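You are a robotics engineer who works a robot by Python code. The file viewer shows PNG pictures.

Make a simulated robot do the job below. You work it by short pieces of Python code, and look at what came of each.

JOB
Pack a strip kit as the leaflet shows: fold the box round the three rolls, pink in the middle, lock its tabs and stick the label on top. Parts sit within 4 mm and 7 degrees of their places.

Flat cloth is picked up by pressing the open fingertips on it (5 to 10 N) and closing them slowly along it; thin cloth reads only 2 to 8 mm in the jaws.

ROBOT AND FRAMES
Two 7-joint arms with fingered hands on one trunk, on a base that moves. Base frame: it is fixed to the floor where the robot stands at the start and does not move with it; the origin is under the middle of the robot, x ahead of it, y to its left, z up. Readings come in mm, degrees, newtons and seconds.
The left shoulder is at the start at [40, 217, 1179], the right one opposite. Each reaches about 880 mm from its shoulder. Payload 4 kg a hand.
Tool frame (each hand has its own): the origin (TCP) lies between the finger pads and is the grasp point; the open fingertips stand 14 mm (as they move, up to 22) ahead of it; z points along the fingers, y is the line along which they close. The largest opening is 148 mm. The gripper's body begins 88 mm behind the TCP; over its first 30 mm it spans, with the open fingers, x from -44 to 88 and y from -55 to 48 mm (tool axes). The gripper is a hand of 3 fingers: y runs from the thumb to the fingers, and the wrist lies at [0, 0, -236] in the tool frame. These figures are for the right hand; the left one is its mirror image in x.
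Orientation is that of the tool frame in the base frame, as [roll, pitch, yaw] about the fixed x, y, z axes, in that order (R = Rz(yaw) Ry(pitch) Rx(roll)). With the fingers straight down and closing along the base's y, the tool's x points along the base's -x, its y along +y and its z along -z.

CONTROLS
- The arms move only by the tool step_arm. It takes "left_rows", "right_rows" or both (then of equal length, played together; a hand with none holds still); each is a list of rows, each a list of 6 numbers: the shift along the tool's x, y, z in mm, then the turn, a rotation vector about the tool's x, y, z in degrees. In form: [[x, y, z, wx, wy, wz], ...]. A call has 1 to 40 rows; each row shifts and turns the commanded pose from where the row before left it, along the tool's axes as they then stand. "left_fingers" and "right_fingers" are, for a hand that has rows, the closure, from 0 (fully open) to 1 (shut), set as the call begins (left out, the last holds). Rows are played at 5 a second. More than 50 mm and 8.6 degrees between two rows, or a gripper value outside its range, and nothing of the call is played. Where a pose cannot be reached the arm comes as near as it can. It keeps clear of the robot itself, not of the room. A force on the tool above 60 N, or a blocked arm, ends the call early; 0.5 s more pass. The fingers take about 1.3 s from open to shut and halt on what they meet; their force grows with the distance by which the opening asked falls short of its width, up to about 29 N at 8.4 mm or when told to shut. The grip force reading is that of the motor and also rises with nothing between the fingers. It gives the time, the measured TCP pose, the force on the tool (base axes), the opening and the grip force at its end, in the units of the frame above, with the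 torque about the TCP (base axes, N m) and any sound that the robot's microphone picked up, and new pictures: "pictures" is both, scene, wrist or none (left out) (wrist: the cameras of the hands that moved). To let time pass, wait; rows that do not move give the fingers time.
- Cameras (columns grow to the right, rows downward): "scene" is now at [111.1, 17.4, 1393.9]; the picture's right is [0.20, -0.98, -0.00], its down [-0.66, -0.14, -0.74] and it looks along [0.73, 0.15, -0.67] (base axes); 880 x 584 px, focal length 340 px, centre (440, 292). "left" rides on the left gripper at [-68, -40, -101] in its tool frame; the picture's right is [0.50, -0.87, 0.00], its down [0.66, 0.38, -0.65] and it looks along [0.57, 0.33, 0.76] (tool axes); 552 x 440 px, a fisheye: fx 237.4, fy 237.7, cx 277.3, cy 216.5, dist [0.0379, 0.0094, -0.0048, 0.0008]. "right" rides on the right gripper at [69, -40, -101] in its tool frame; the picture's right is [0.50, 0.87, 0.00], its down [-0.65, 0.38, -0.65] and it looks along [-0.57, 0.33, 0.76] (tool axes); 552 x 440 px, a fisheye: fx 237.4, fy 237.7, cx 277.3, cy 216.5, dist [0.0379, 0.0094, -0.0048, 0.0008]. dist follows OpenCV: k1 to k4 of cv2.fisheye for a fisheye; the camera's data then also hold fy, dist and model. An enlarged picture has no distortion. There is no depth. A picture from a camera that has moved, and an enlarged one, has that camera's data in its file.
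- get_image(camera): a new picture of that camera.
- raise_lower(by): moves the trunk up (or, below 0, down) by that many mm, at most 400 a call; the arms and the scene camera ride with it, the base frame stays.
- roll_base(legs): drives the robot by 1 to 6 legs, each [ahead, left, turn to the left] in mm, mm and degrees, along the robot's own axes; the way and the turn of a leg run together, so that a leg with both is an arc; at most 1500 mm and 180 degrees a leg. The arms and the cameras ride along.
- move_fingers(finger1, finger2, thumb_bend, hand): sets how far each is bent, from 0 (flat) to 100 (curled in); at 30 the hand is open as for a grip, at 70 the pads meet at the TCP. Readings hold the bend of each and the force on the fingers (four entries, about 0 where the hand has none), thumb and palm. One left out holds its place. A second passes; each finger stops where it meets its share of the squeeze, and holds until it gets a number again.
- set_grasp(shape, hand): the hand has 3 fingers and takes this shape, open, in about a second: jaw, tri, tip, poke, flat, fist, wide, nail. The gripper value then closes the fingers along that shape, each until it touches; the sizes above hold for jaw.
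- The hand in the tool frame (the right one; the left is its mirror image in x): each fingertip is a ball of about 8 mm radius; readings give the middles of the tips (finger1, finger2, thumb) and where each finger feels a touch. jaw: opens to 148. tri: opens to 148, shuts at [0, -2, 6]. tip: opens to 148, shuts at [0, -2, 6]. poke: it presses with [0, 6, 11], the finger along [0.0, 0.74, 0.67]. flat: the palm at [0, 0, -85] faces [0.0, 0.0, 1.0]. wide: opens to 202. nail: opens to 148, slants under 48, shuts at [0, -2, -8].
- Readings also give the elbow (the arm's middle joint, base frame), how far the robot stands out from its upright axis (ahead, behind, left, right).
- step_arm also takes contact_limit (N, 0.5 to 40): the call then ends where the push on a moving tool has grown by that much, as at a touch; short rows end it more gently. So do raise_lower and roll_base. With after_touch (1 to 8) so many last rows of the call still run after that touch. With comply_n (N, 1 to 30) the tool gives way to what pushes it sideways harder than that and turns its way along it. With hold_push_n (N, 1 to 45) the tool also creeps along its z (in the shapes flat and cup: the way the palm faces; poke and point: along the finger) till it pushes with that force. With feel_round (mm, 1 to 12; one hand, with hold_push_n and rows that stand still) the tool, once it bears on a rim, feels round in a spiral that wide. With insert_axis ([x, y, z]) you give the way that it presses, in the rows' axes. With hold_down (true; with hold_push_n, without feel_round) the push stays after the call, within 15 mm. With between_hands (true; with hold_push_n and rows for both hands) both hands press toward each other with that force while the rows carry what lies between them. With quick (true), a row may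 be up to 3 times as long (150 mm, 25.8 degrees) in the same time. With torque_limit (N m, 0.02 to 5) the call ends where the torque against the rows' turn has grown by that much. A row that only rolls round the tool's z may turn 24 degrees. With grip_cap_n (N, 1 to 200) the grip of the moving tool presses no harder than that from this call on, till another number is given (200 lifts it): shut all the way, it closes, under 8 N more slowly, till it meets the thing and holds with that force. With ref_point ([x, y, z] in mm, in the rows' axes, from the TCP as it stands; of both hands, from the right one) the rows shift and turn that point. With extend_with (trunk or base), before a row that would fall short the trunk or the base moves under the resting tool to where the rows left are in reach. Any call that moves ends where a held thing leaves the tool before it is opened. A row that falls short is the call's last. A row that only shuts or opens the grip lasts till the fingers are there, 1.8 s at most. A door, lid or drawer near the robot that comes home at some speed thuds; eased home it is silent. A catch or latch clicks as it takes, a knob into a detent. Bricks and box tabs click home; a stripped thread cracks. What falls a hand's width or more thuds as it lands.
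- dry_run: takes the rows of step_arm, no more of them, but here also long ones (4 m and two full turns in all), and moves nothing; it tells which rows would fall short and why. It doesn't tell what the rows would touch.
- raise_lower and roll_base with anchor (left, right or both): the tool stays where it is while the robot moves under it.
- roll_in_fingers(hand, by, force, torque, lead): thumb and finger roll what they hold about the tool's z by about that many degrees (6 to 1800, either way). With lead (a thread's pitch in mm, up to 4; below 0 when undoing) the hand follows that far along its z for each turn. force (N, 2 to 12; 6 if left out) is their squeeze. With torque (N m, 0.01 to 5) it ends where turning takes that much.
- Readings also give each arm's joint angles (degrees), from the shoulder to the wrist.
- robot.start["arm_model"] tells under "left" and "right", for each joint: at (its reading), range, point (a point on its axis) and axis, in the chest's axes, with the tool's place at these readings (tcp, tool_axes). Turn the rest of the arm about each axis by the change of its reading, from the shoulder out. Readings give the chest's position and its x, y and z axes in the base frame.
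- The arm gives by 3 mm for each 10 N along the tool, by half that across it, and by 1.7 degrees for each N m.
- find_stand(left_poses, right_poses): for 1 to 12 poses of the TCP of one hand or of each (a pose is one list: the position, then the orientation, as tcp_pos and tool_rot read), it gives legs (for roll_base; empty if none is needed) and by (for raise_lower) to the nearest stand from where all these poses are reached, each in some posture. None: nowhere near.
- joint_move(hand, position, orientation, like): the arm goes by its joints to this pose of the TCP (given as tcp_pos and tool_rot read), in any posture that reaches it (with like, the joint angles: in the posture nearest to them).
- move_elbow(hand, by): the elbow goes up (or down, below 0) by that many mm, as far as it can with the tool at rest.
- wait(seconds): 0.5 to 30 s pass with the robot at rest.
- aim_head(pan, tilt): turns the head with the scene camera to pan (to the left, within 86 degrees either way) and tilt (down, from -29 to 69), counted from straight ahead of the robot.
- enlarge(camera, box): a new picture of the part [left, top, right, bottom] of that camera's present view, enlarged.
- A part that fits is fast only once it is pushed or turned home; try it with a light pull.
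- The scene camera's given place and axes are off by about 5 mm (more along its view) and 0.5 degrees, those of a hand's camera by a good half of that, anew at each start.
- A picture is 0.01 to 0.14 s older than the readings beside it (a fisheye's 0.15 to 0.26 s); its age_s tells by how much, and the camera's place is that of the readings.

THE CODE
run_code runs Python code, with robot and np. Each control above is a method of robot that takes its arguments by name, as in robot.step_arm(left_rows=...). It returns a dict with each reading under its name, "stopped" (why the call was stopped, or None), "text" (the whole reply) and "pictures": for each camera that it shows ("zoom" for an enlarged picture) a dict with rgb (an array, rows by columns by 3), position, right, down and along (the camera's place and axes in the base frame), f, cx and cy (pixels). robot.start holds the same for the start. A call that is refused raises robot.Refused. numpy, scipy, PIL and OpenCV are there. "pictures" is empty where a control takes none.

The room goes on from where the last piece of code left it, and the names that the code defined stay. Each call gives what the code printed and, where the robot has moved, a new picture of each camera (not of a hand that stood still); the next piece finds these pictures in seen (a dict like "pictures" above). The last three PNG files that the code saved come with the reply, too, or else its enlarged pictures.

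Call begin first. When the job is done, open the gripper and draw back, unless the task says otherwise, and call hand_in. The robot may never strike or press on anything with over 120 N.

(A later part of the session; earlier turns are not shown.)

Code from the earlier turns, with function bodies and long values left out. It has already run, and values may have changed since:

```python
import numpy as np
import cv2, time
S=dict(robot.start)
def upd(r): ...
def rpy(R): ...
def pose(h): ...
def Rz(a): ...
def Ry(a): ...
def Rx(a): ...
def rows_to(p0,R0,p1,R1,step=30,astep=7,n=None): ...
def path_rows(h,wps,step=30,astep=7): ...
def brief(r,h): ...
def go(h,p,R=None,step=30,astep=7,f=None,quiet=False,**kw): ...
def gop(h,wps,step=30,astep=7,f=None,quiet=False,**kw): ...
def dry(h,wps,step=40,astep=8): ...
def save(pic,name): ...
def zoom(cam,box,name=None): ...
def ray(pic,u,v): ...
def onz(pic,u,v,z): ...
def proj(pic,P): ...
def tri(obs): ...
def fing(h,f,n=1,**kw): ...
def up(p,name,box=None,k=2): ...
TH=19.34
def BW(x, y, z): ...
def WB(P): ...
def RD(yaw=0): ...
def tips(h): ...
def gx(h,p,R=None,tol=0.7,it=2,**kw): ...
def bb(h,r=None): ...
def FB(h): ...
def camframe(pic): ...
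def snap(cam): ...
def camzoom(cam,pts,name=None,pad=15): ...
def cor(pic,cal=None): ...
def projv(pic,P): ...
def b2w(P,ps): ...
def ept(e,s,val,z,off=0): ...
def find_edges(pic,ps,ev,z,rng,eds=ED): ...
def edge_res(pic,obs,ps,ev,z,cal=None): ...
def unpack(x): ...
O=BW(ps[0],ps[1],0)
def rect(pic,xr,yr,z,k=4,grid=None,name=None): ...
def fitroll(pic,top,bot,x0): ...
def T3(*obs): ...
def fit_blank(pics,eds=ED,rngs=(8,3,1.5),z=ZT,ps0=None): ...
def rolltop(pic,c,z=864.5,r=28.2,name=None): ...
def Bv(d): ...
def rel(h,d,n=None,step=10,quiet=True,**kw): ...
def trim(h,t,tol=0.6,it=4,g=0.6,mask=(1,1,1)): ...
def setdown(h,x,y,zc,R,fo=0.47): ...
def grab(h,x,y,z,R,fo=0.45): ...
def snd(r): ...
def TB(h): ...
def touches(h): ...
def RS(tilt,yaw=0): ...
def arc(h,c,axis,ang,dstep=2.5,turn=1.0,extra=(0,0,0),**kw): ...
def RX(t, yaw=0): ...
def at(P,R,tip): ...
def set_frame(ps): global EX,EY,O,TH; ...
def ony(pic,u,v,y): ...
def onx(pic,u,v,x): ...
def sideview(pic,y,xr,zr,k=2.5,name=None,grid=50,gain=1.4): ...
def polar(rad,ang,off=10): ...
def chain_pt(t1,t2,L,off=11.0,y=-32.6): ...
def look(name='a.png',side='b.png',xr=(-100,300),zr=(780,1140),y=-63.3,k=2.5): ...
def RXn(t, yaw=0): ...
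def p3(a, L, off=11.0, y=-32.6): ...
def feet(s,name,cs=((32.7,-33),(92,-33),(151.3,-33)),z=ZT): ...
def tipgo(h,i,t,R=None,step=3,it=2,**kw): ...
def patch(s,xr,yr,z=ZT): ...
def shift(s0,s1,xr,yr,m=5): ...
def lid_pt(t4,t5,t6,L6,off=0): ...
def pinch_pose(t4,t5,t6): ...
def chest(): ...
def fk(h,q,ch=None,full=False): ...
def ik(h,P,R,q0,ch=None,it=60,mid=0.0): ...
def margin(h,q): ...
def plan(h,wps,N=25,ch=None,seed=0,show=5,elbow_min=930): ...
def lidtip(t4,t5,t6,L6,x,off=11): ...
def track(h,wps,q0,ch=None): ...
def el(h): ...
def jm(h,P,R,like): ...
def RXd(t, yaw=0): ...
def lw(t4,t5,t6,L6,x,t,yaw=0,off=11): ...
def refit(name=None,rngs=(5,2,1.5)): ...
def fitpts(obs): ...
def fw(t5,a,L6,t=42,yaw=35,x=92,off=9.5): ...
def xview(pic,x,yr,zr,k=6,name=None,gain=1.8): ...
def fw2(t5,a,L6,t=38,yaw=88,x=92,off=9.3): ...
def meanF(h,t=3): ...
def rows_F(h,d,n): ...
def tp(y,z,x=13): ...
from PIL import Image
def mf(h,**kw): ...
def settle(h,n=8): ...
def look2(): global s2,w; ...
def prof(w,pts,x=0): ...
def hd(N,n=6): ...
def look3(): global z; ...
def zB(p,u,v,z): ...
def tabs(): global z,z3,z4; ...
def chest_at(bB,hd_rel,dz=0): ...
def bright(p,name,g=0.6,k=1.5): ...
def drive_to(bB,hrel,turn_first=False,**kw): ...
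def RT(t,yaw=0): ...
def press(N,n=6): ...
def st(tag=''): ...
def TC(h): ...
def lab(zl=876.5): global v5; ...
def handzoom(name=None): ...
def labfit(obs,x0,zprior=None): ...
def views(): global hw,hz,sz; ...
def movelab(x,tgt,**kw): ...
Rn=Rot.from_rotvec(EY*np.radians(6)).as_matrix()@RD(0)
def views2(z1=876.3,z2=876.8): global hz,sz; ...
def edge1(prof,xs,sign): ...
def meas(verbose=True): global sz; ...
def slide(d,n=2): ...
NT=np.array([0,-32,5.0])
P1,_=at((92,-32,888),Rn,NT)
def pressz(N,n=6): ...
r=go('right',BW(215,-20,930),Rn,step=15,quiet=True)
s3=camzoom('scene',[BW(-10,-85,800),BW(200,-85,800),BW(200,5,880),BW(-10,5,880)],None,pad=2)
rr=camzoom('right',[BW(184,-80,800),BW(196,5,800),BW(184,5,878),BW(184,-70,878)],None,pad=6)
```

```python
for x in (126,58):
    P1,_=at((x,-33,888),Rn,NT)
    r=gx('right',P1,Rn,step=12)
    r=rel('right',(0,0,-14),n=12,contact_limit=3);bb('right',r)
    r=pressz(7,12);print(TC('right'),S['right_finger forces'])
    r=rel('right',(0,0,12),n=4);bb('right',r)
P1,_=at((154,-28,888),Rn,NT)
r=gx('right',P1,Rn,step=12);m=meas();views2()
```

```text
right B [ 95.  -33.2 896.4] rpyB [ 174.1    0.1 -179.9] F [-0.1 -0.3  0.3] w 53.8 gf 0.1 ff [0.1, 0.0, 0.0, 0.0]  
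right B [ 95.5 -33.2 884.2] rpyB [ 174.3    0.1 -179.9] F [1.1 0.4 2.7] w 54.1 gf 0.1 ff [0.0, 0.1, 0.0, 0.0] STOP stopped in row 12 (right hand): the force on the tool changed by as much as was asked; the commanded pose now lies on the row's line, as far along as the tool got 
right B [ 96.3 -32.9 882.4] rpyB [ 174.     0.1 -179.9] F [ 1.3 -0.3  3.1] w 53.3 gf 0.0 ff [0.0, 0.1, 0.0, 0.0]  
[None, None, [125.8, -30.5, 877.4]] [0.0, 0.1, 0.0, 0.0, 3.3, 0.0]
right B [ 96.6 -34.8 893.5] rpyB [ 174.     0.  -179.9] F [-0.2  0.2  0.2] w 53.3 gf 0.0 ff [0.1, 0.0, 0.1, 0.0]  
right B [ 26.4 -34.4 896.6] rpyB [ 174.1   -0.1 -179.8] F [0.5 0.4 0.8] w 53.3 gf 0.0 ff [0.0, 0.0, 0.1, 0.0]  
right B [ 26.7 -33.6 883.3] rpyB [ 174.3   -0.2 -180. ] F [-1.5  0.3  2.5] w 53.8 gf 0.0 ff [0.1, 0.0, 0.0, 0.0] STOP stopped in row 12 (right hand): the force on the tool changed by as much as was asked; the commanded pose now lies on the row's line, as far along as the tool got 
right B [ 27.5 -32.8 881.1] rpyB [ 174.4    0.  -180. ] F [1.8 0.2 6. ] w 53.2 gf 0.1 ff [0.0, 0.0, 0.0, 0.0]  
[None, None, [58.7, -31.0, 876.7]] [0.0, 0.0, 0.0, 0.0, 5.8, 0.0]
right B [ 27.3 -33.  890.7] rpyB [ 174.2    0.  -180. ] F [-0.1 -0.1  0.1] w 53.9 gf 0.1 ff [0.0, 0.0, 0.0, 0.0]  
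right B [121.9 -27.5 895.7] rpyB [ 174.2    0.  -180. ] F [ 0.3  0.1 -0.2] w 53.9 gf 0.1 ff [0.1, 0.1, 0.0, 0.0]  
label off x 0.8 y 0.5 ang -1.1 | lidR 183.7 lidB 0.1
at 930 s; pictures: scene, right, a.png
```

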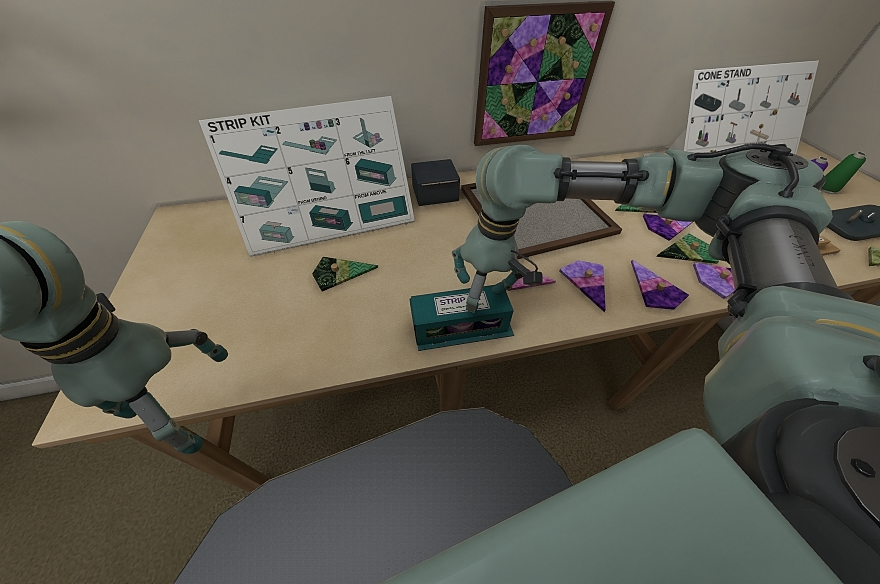

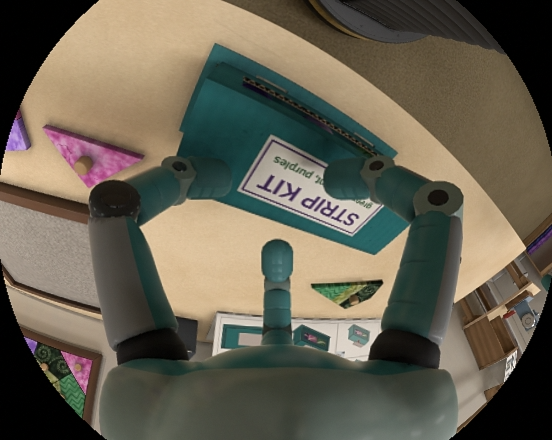

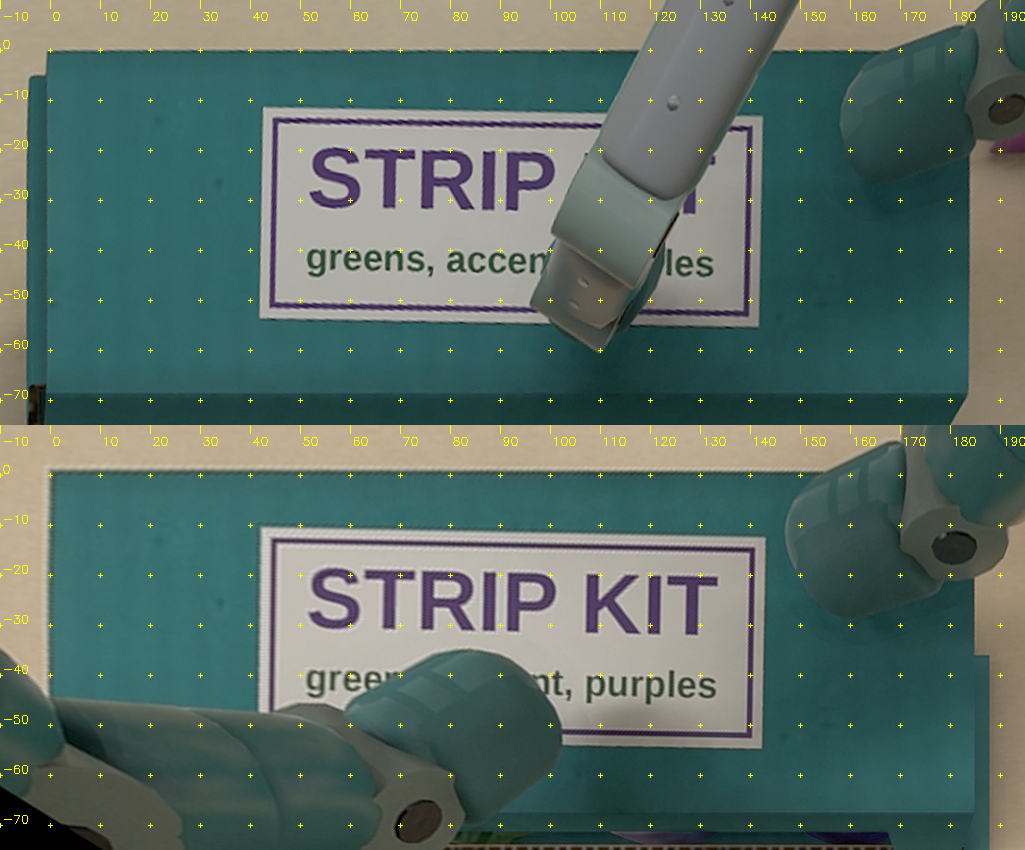

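```python
r=rel('right',(-3,8,-8),n=3)
r=rel('right',(0,0,-7),n=8,contact_limit=3);r=pressz(2,5);print(TB('right')[2],TC('right'))
d=147.0-TB('right')[2][0]
r=slide((d,0,0),6);print(TB('right')[2],FB('right'));m0=meas()
for i in range(10):
    r=slide((-0.8,0,0));print(TB('right')[2],FB('right'),S['right_finger forces'][4],TC('right')[2],snd(r));m=meas()
    if m[0]<m0[0]-0.6 or TB('right')[2][0]<140 or abs(FB('right')[0])>3: break
views2()
```

```text
right B [119.4 -20.2 884.7] rpyB [ 173.9    0.1 -180. ] F [ 0.2 -0.2 -0.4] w 54.1 gf 0.1 ff [0.0, 0.0, 0.1, 0.0]  
[154.7 -20.2 885.8] [None, None, [152.6, -17.0, 877.3]]
[149.7 -19.3 885.6] [ 0.5 -0.3  1.7]
label off x 0.8 y 0.6 ang -1.1 | lidR 183.7 lidB 0.2
[148.2 -19.  885.4] [2.1 0.3 3.8] 3.2 [144.8, -18.0, 876.3] 
label off x 0.8 y 0.6 ang -1.0 | lidR 183.8 lidB 0.2
[147.9 -19.7 884.7] [0.4 0.2 0.9] 1.3 [143.9, -17.5, 876.2] 
label off x 0.8 y 0.6 ang -1.0 | lidR 183.7 lidB 0.1
[145.7 -19.9 884.8] [ 1.4 -1.4  2.2] 3.1 [142.5, -18.4, 876.1] 
label off x 0.8 y 0.6 ang -1.0 | lidR 183.7 lidB 0.0
[147.2 -20.9 884.9] [ 2.  -0.5  3.9] 4.1 [144.2, -19.8, 875.3] 
label off x 0.8 y 0.6 ang -1.0 | lidR 183.7 lidB 0.2
[145.9 -20.5 884.4] [1.  0.1 2.1] 1.2 [143.0, -18.8, 876.1] 
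label off x 0.8 y 0.6 ang -1.0 | lidR 183.6 lidB 0.2
[144.  -19.5 883.7] [2.2 1.3 2.3] 3.9 [140.2, -17.0, 876.1] 
label off x 0.8 y 0.7 ang -0.9 | lidR 183.4 lidB 0.1
[142.9 -20.3 885.5] [0.9 0.2 1.2] 2.4 [140.1, -15.4, 877.3] 
label off x 0.7 y 0.7 ang -0.9 | lidR 183.0 lidB -0.0
[141.9 -19.6 885.2] [0.5 0.1 1.7] 2.4 [139.6, -15.5, 875.9] 
label off x 0.6 y 1.1 ang -0.5 | lidR 181.0 lidB -0.6
[140.  -19.8 886.2] [1.7 0.2 1.5] 1.0 [136.0, -25.0, 877.2] 
label off x 0.2 y 1.3 ang -0.3 | lidR 180.3 lidB -0.6
[138.9 -19.8 884.1] [2.3 0.6 2.9] 4.2 [135.8, -21.5, 876.6] 
label off x -5.2 y 1.4 ang -0.3 | lidR 184.6 lidB -0.7
at 944 s; pictures: scene, right, a.png
```

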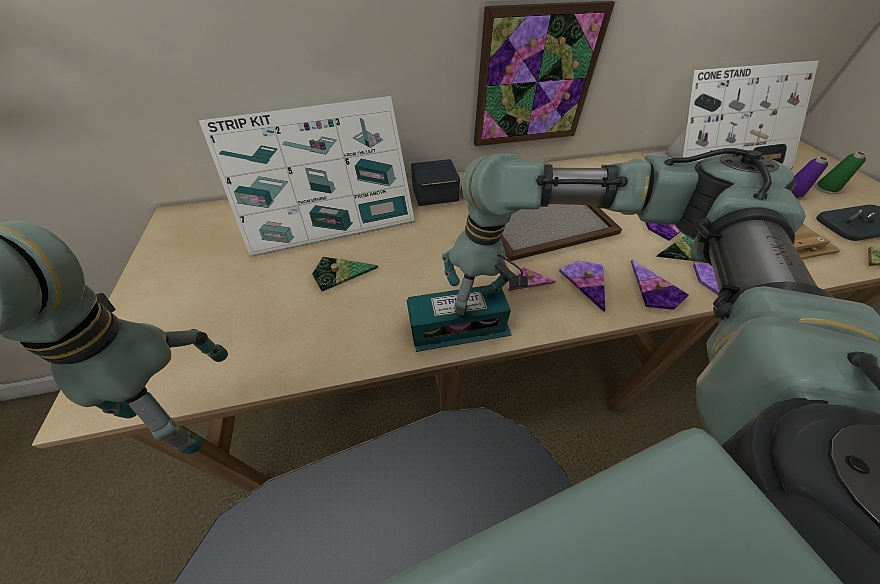

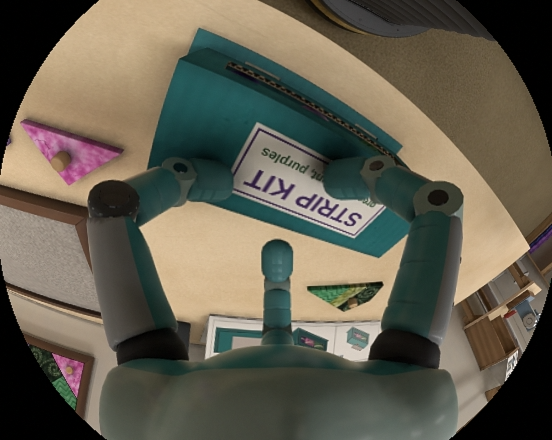

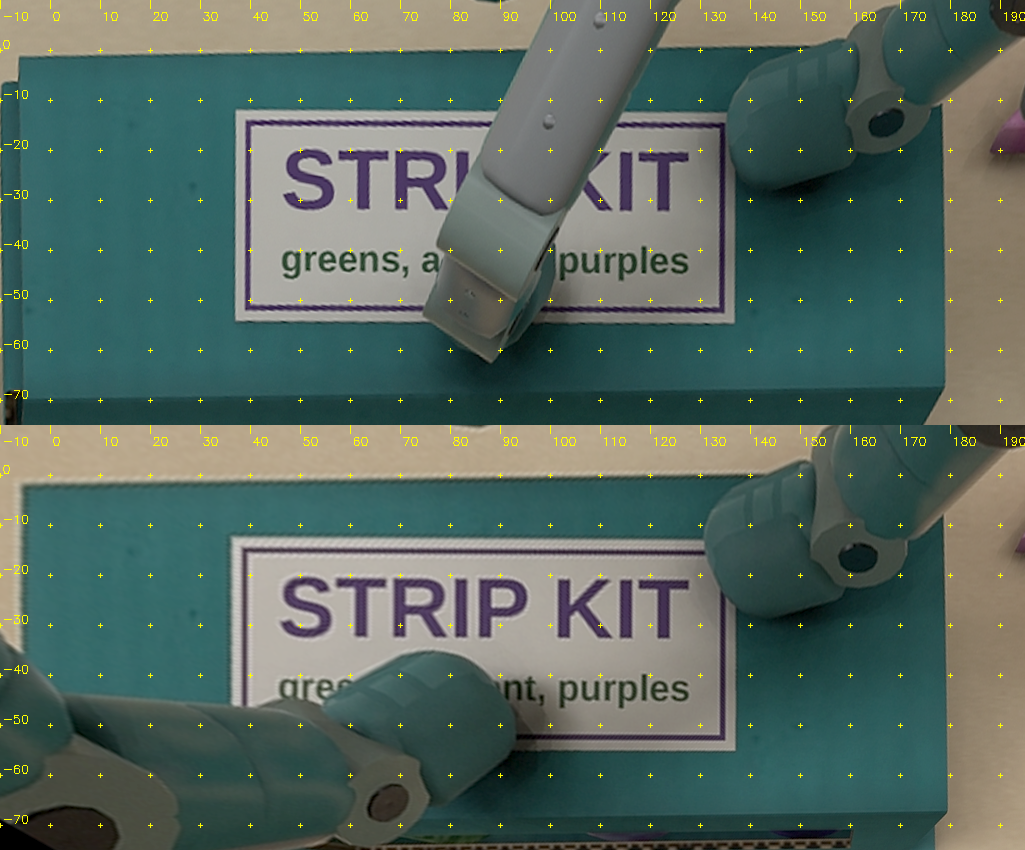

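```python
r=rel('right',(3,0,2),n=2);r=rel('right',(0,0,25),n=4);bb('right',r)
wps=[(BW(170,-60,960),RD(0)),(BW(290,-130,980),RD(0))]
dry('right',wps)
r=gop('right',wps,step=20,quiet=True);bb('right',r)
r=upd(robot.set_grasp(shape='jaw',hand='right'));r=upd(robot.set_grasp(shape='jaw',hand='left'))
r=upd(robot.wait(seconds=8));print(snd(r),S['left_grip_width'],S['right_grip_width'])
s3=camzoom('scene',[BW(-15,-85,800),BW(195,-85,800),BW(195,5,880),BW(-15,5,880)],None,pad=2);bright(s3,'a.png',k=1.5)
```

```text
right B [106.3 -20.1 907.3] rpyB [ 173.8    0.1 -180. ] F [ 0.1 -0.   0.3] w 54.3 gf 0.1 ff [0.0, 0.0, 0.0, 0.0]  
every row is in reach
right fingertips at the last pose, as now bent (base frame): [[565.0, -340.0, 986.0], [621.0, -318.0, 985.0], [613.0, -378.0, 985.0]]
right B [ 291.  -131.   980.6] rpyB [-179.7    0.1  179.9] F [-0.1  0.1 -0.3] w 54.3 gf 0.1 ff [0.0, 0.0, 0.1, 0.0]  
 147.8 146.9
at 960 s; pictures: scene, right, left, a.png
```

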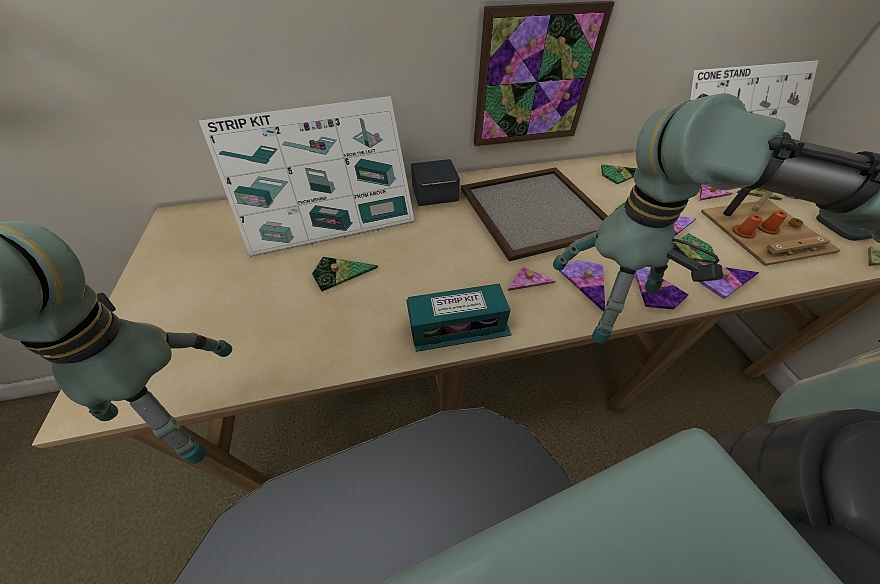

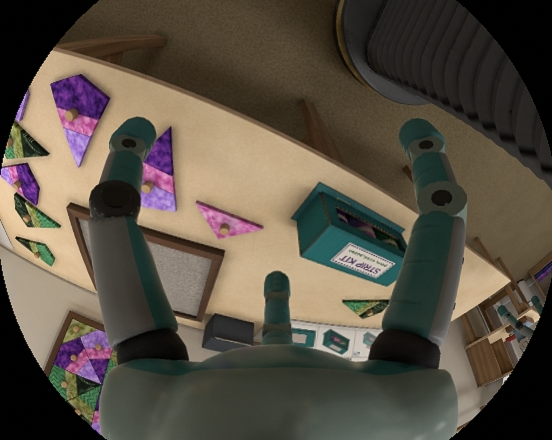

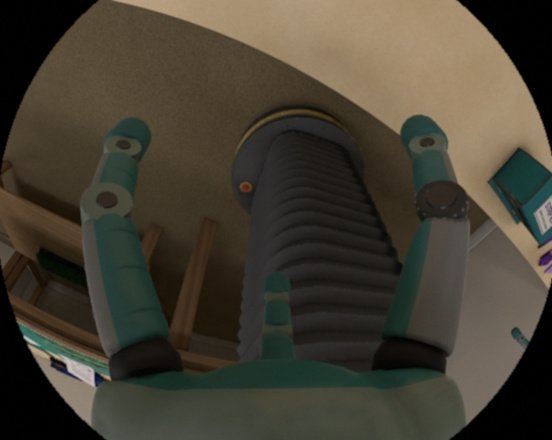

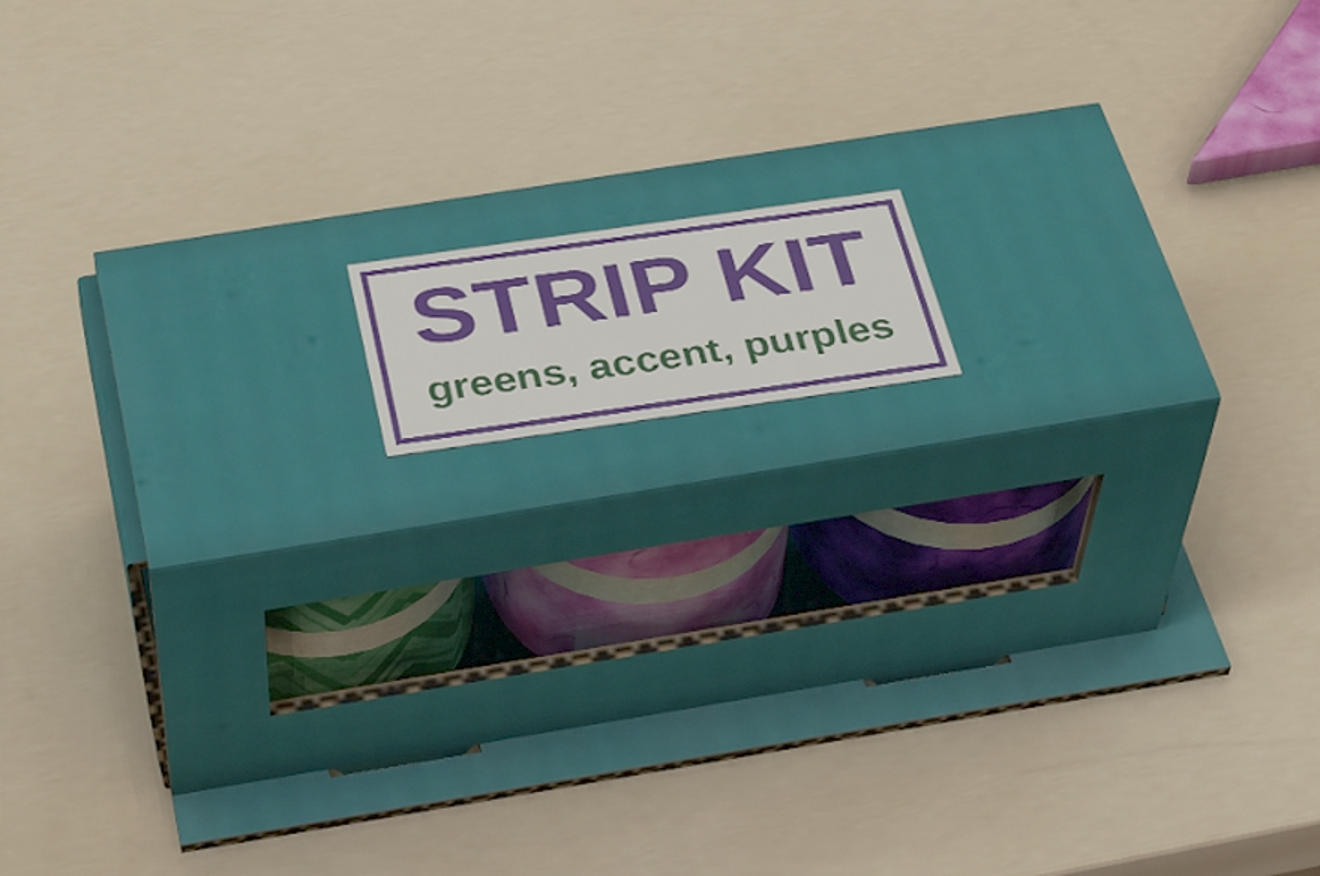

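```python
def tabz():
    return camzoom('scene',[BW(105,-80,798),BW(195,-80,798),BW(195,-60,815),BW(105,-60,815)],None,pad=2)
t0=tabz();bright(t0,'a.png',k=1.3)
r=upd(robot.wait(seconds=30));print(snd(r))
t1=tabz();bright(t1,'b.png',k=1.3)
Image.fromarray(np.clip(128+4*(t1['rgb'].astype(int)-t0['rgb']),0,255).astype(np.uint8)).save('c.png')
```

```text
at 990 s; pictures: scene, a.png, b.png, c.png
```

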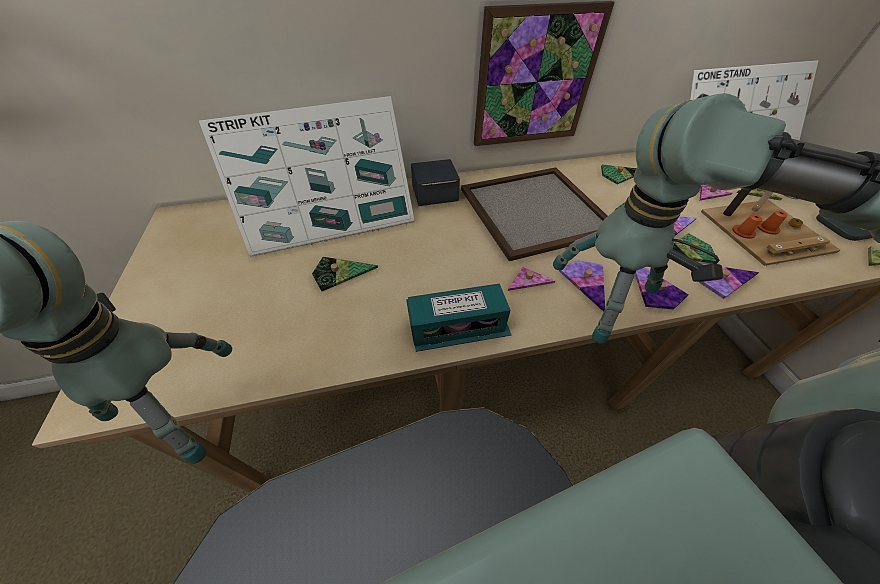

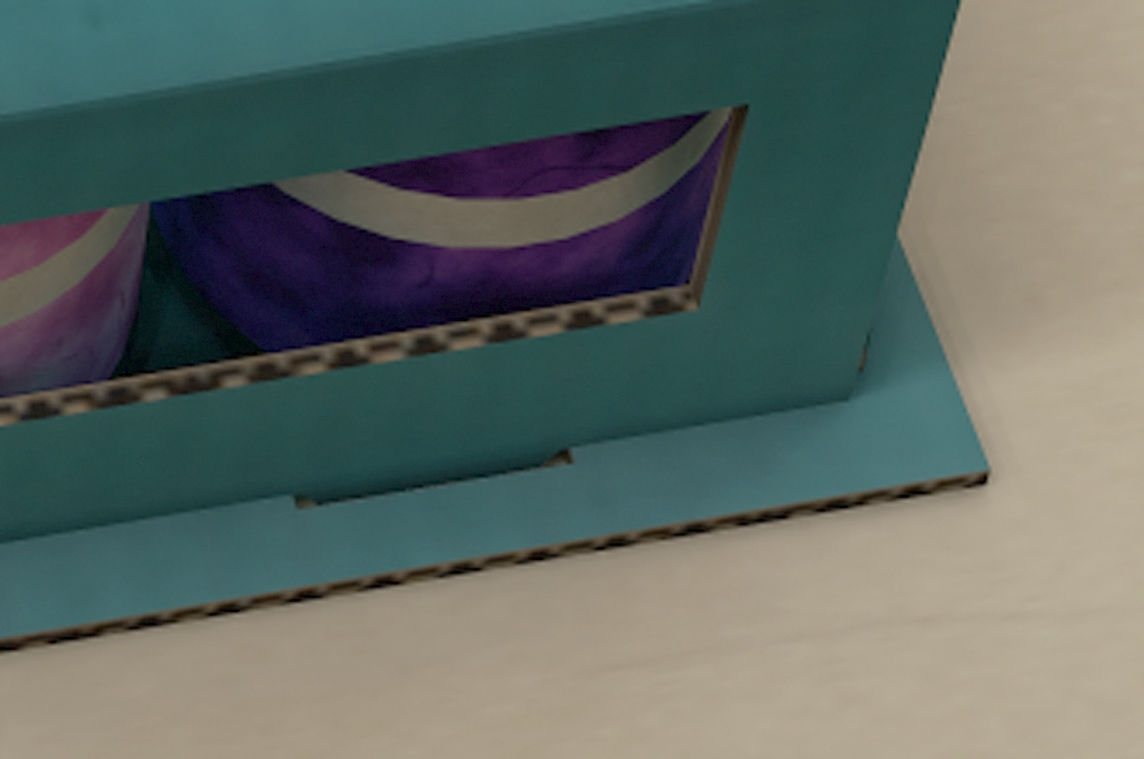

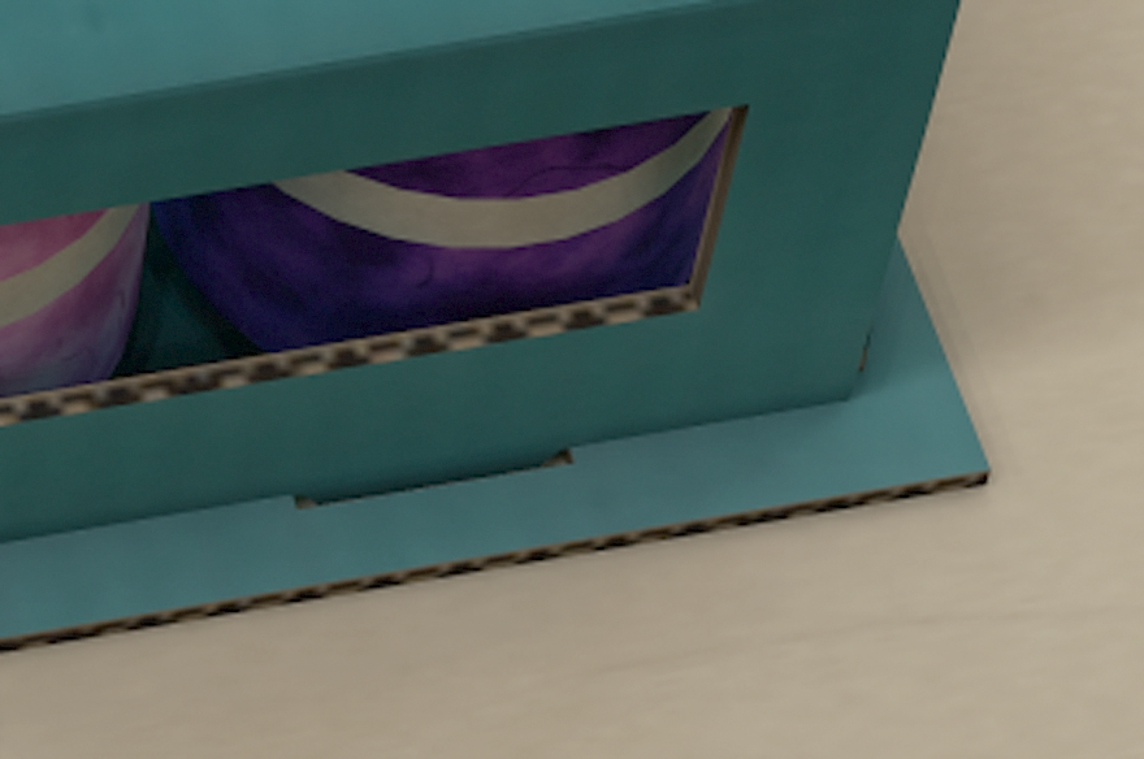

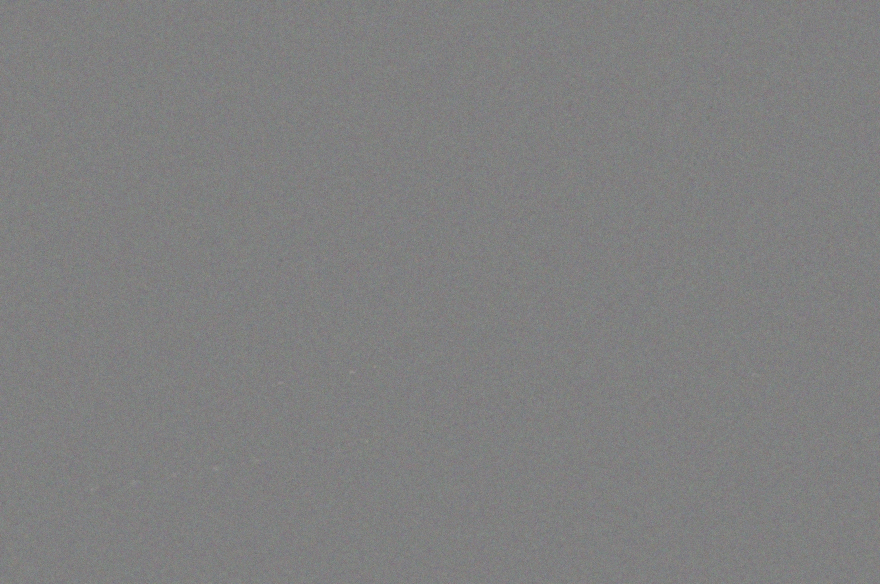

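```python
k=1.5
ps=fitpts([(s3,(0,-76.7,802.4),np.array((181,846))/k),(s3,(195.3,-76.7,802.4),np.array((1229,667))/k),(s3,(28.5,-69,802.4),np.array((332,779))/k),(s3,(156.3,-69,802.4),np.array((1011,661))/k)])
set_frame(ps);print(O,TH)
Pl=np.array([zB(s3,u/k,v/k,875.3) for u,v in ((94,253),(1099,103),(1220,396),(148,567))]);print('lid',Pl,Pl.mean(0))
Q=np.array([zB(s3,u/k,v/k,875.9) for u,v in ((347,264),(900,189),(961,373),(387,456))]);print('label',Q,Q.mean(0),'angle',np.degrees(np.arctan2(*((Q[1]+Q[2]-Q[0]-Q[3])[1::-1]))))
im=np.clip((s3['rgb']/255.)**0.6*255,0,255).astype(np.uint8);im=cv2.resize(im,None,fx=2,fy=2,interpolation=cv2.INTER_CUBIC)
for c in (32.9,92,151.3):
  for zz in (830.5,837.5):
    a=np.radians(np.arange(180,361,6));P=np.c_[c+28.2*np.cos(a),-33+28.2*np.sin(a),np.full(a.size,zz)]
    for u,v in projv(cor(s3),b2w(P,np.zeros(3)))*2: cv2.circle(im,(int(u),int(v)),1,(255,255,0),-1)
Image.fromarray(im[540:1040,250:1550]).save('a.png')
print('box centre moved by',np.linalg.norm(BW(97,-38,0)[:2]-(np.array([619.5,-26.5])+97*np.array([np.sin(np.radians(19.34)),-np.cos(np.radians(19.34))])-38*np.array([np.cos(np.radians(19.34)),np.sin(np.radians(19.34))]))),TH-19.34)
bb('left');bb('right')
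```

```text
pose [-6.23, -1.4, 0.86] res [ 0.  -0.4 -0.2 -0.5 -0.1  0.3  0.3  0.6]
[608.1 -21.9   0. ] 22.74506180847291
lid [[ -0.    1.  875.3]
 [184.7   0.7 875.3]
 [184.4 -67.6 875.3]
 [ -0.3 -67.  875.3]] [ 92.2 -33.2 875.3]
label [[ 43.2 -10.6 875.9]
 [143.2 -12.7 875.9]
 [142.2 -54.7 875.9]
 [ 42.4 -52.9 875.9]] [ 92.7 -32.7 875.9] angle -1.1082427820434988
box centre moved by 6.924504221302021 3.4050618084729116
left B [-325.1 -178.1  951.4] rpyB [ 179.7   -0.1 -120.7] F [ 0.1 -0.7 -0.7] w 147.8 gf 0.1 ff [0.1, 0.0, 0.0, 0.0]  
right B [ 294.9 -133.5  980.8] rpyB [-179.7    0.1  179.1] F [-0.9 -0.2  1.7] w 146.9 gf 0.0 ff [0.0, 0.1, 0.0, 0.0]
at 990 s; pictures: a.png
```

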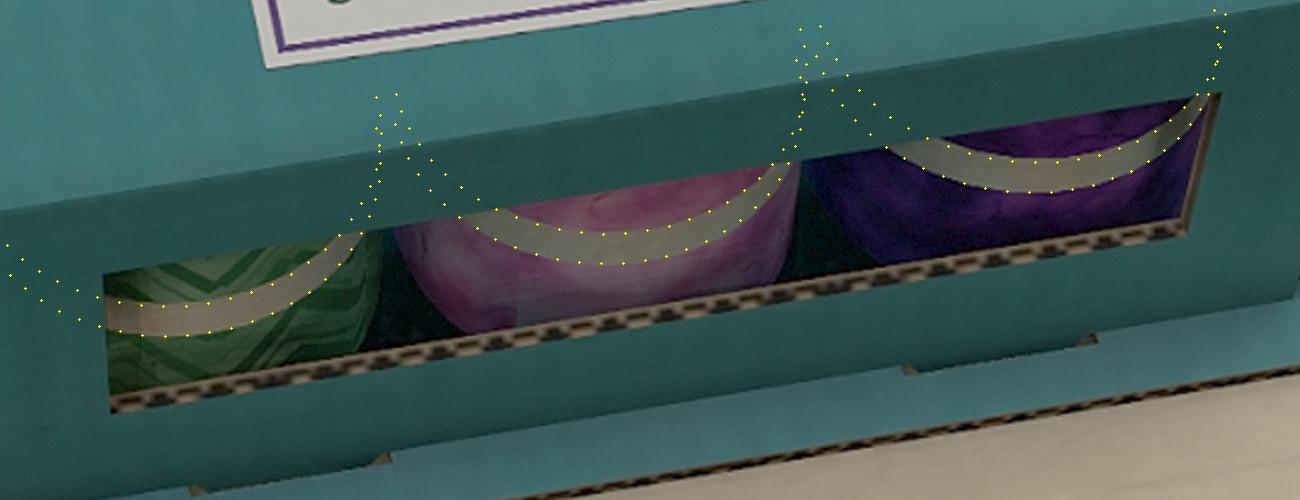

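Request:
hand_in()

```text
Handed in.
```

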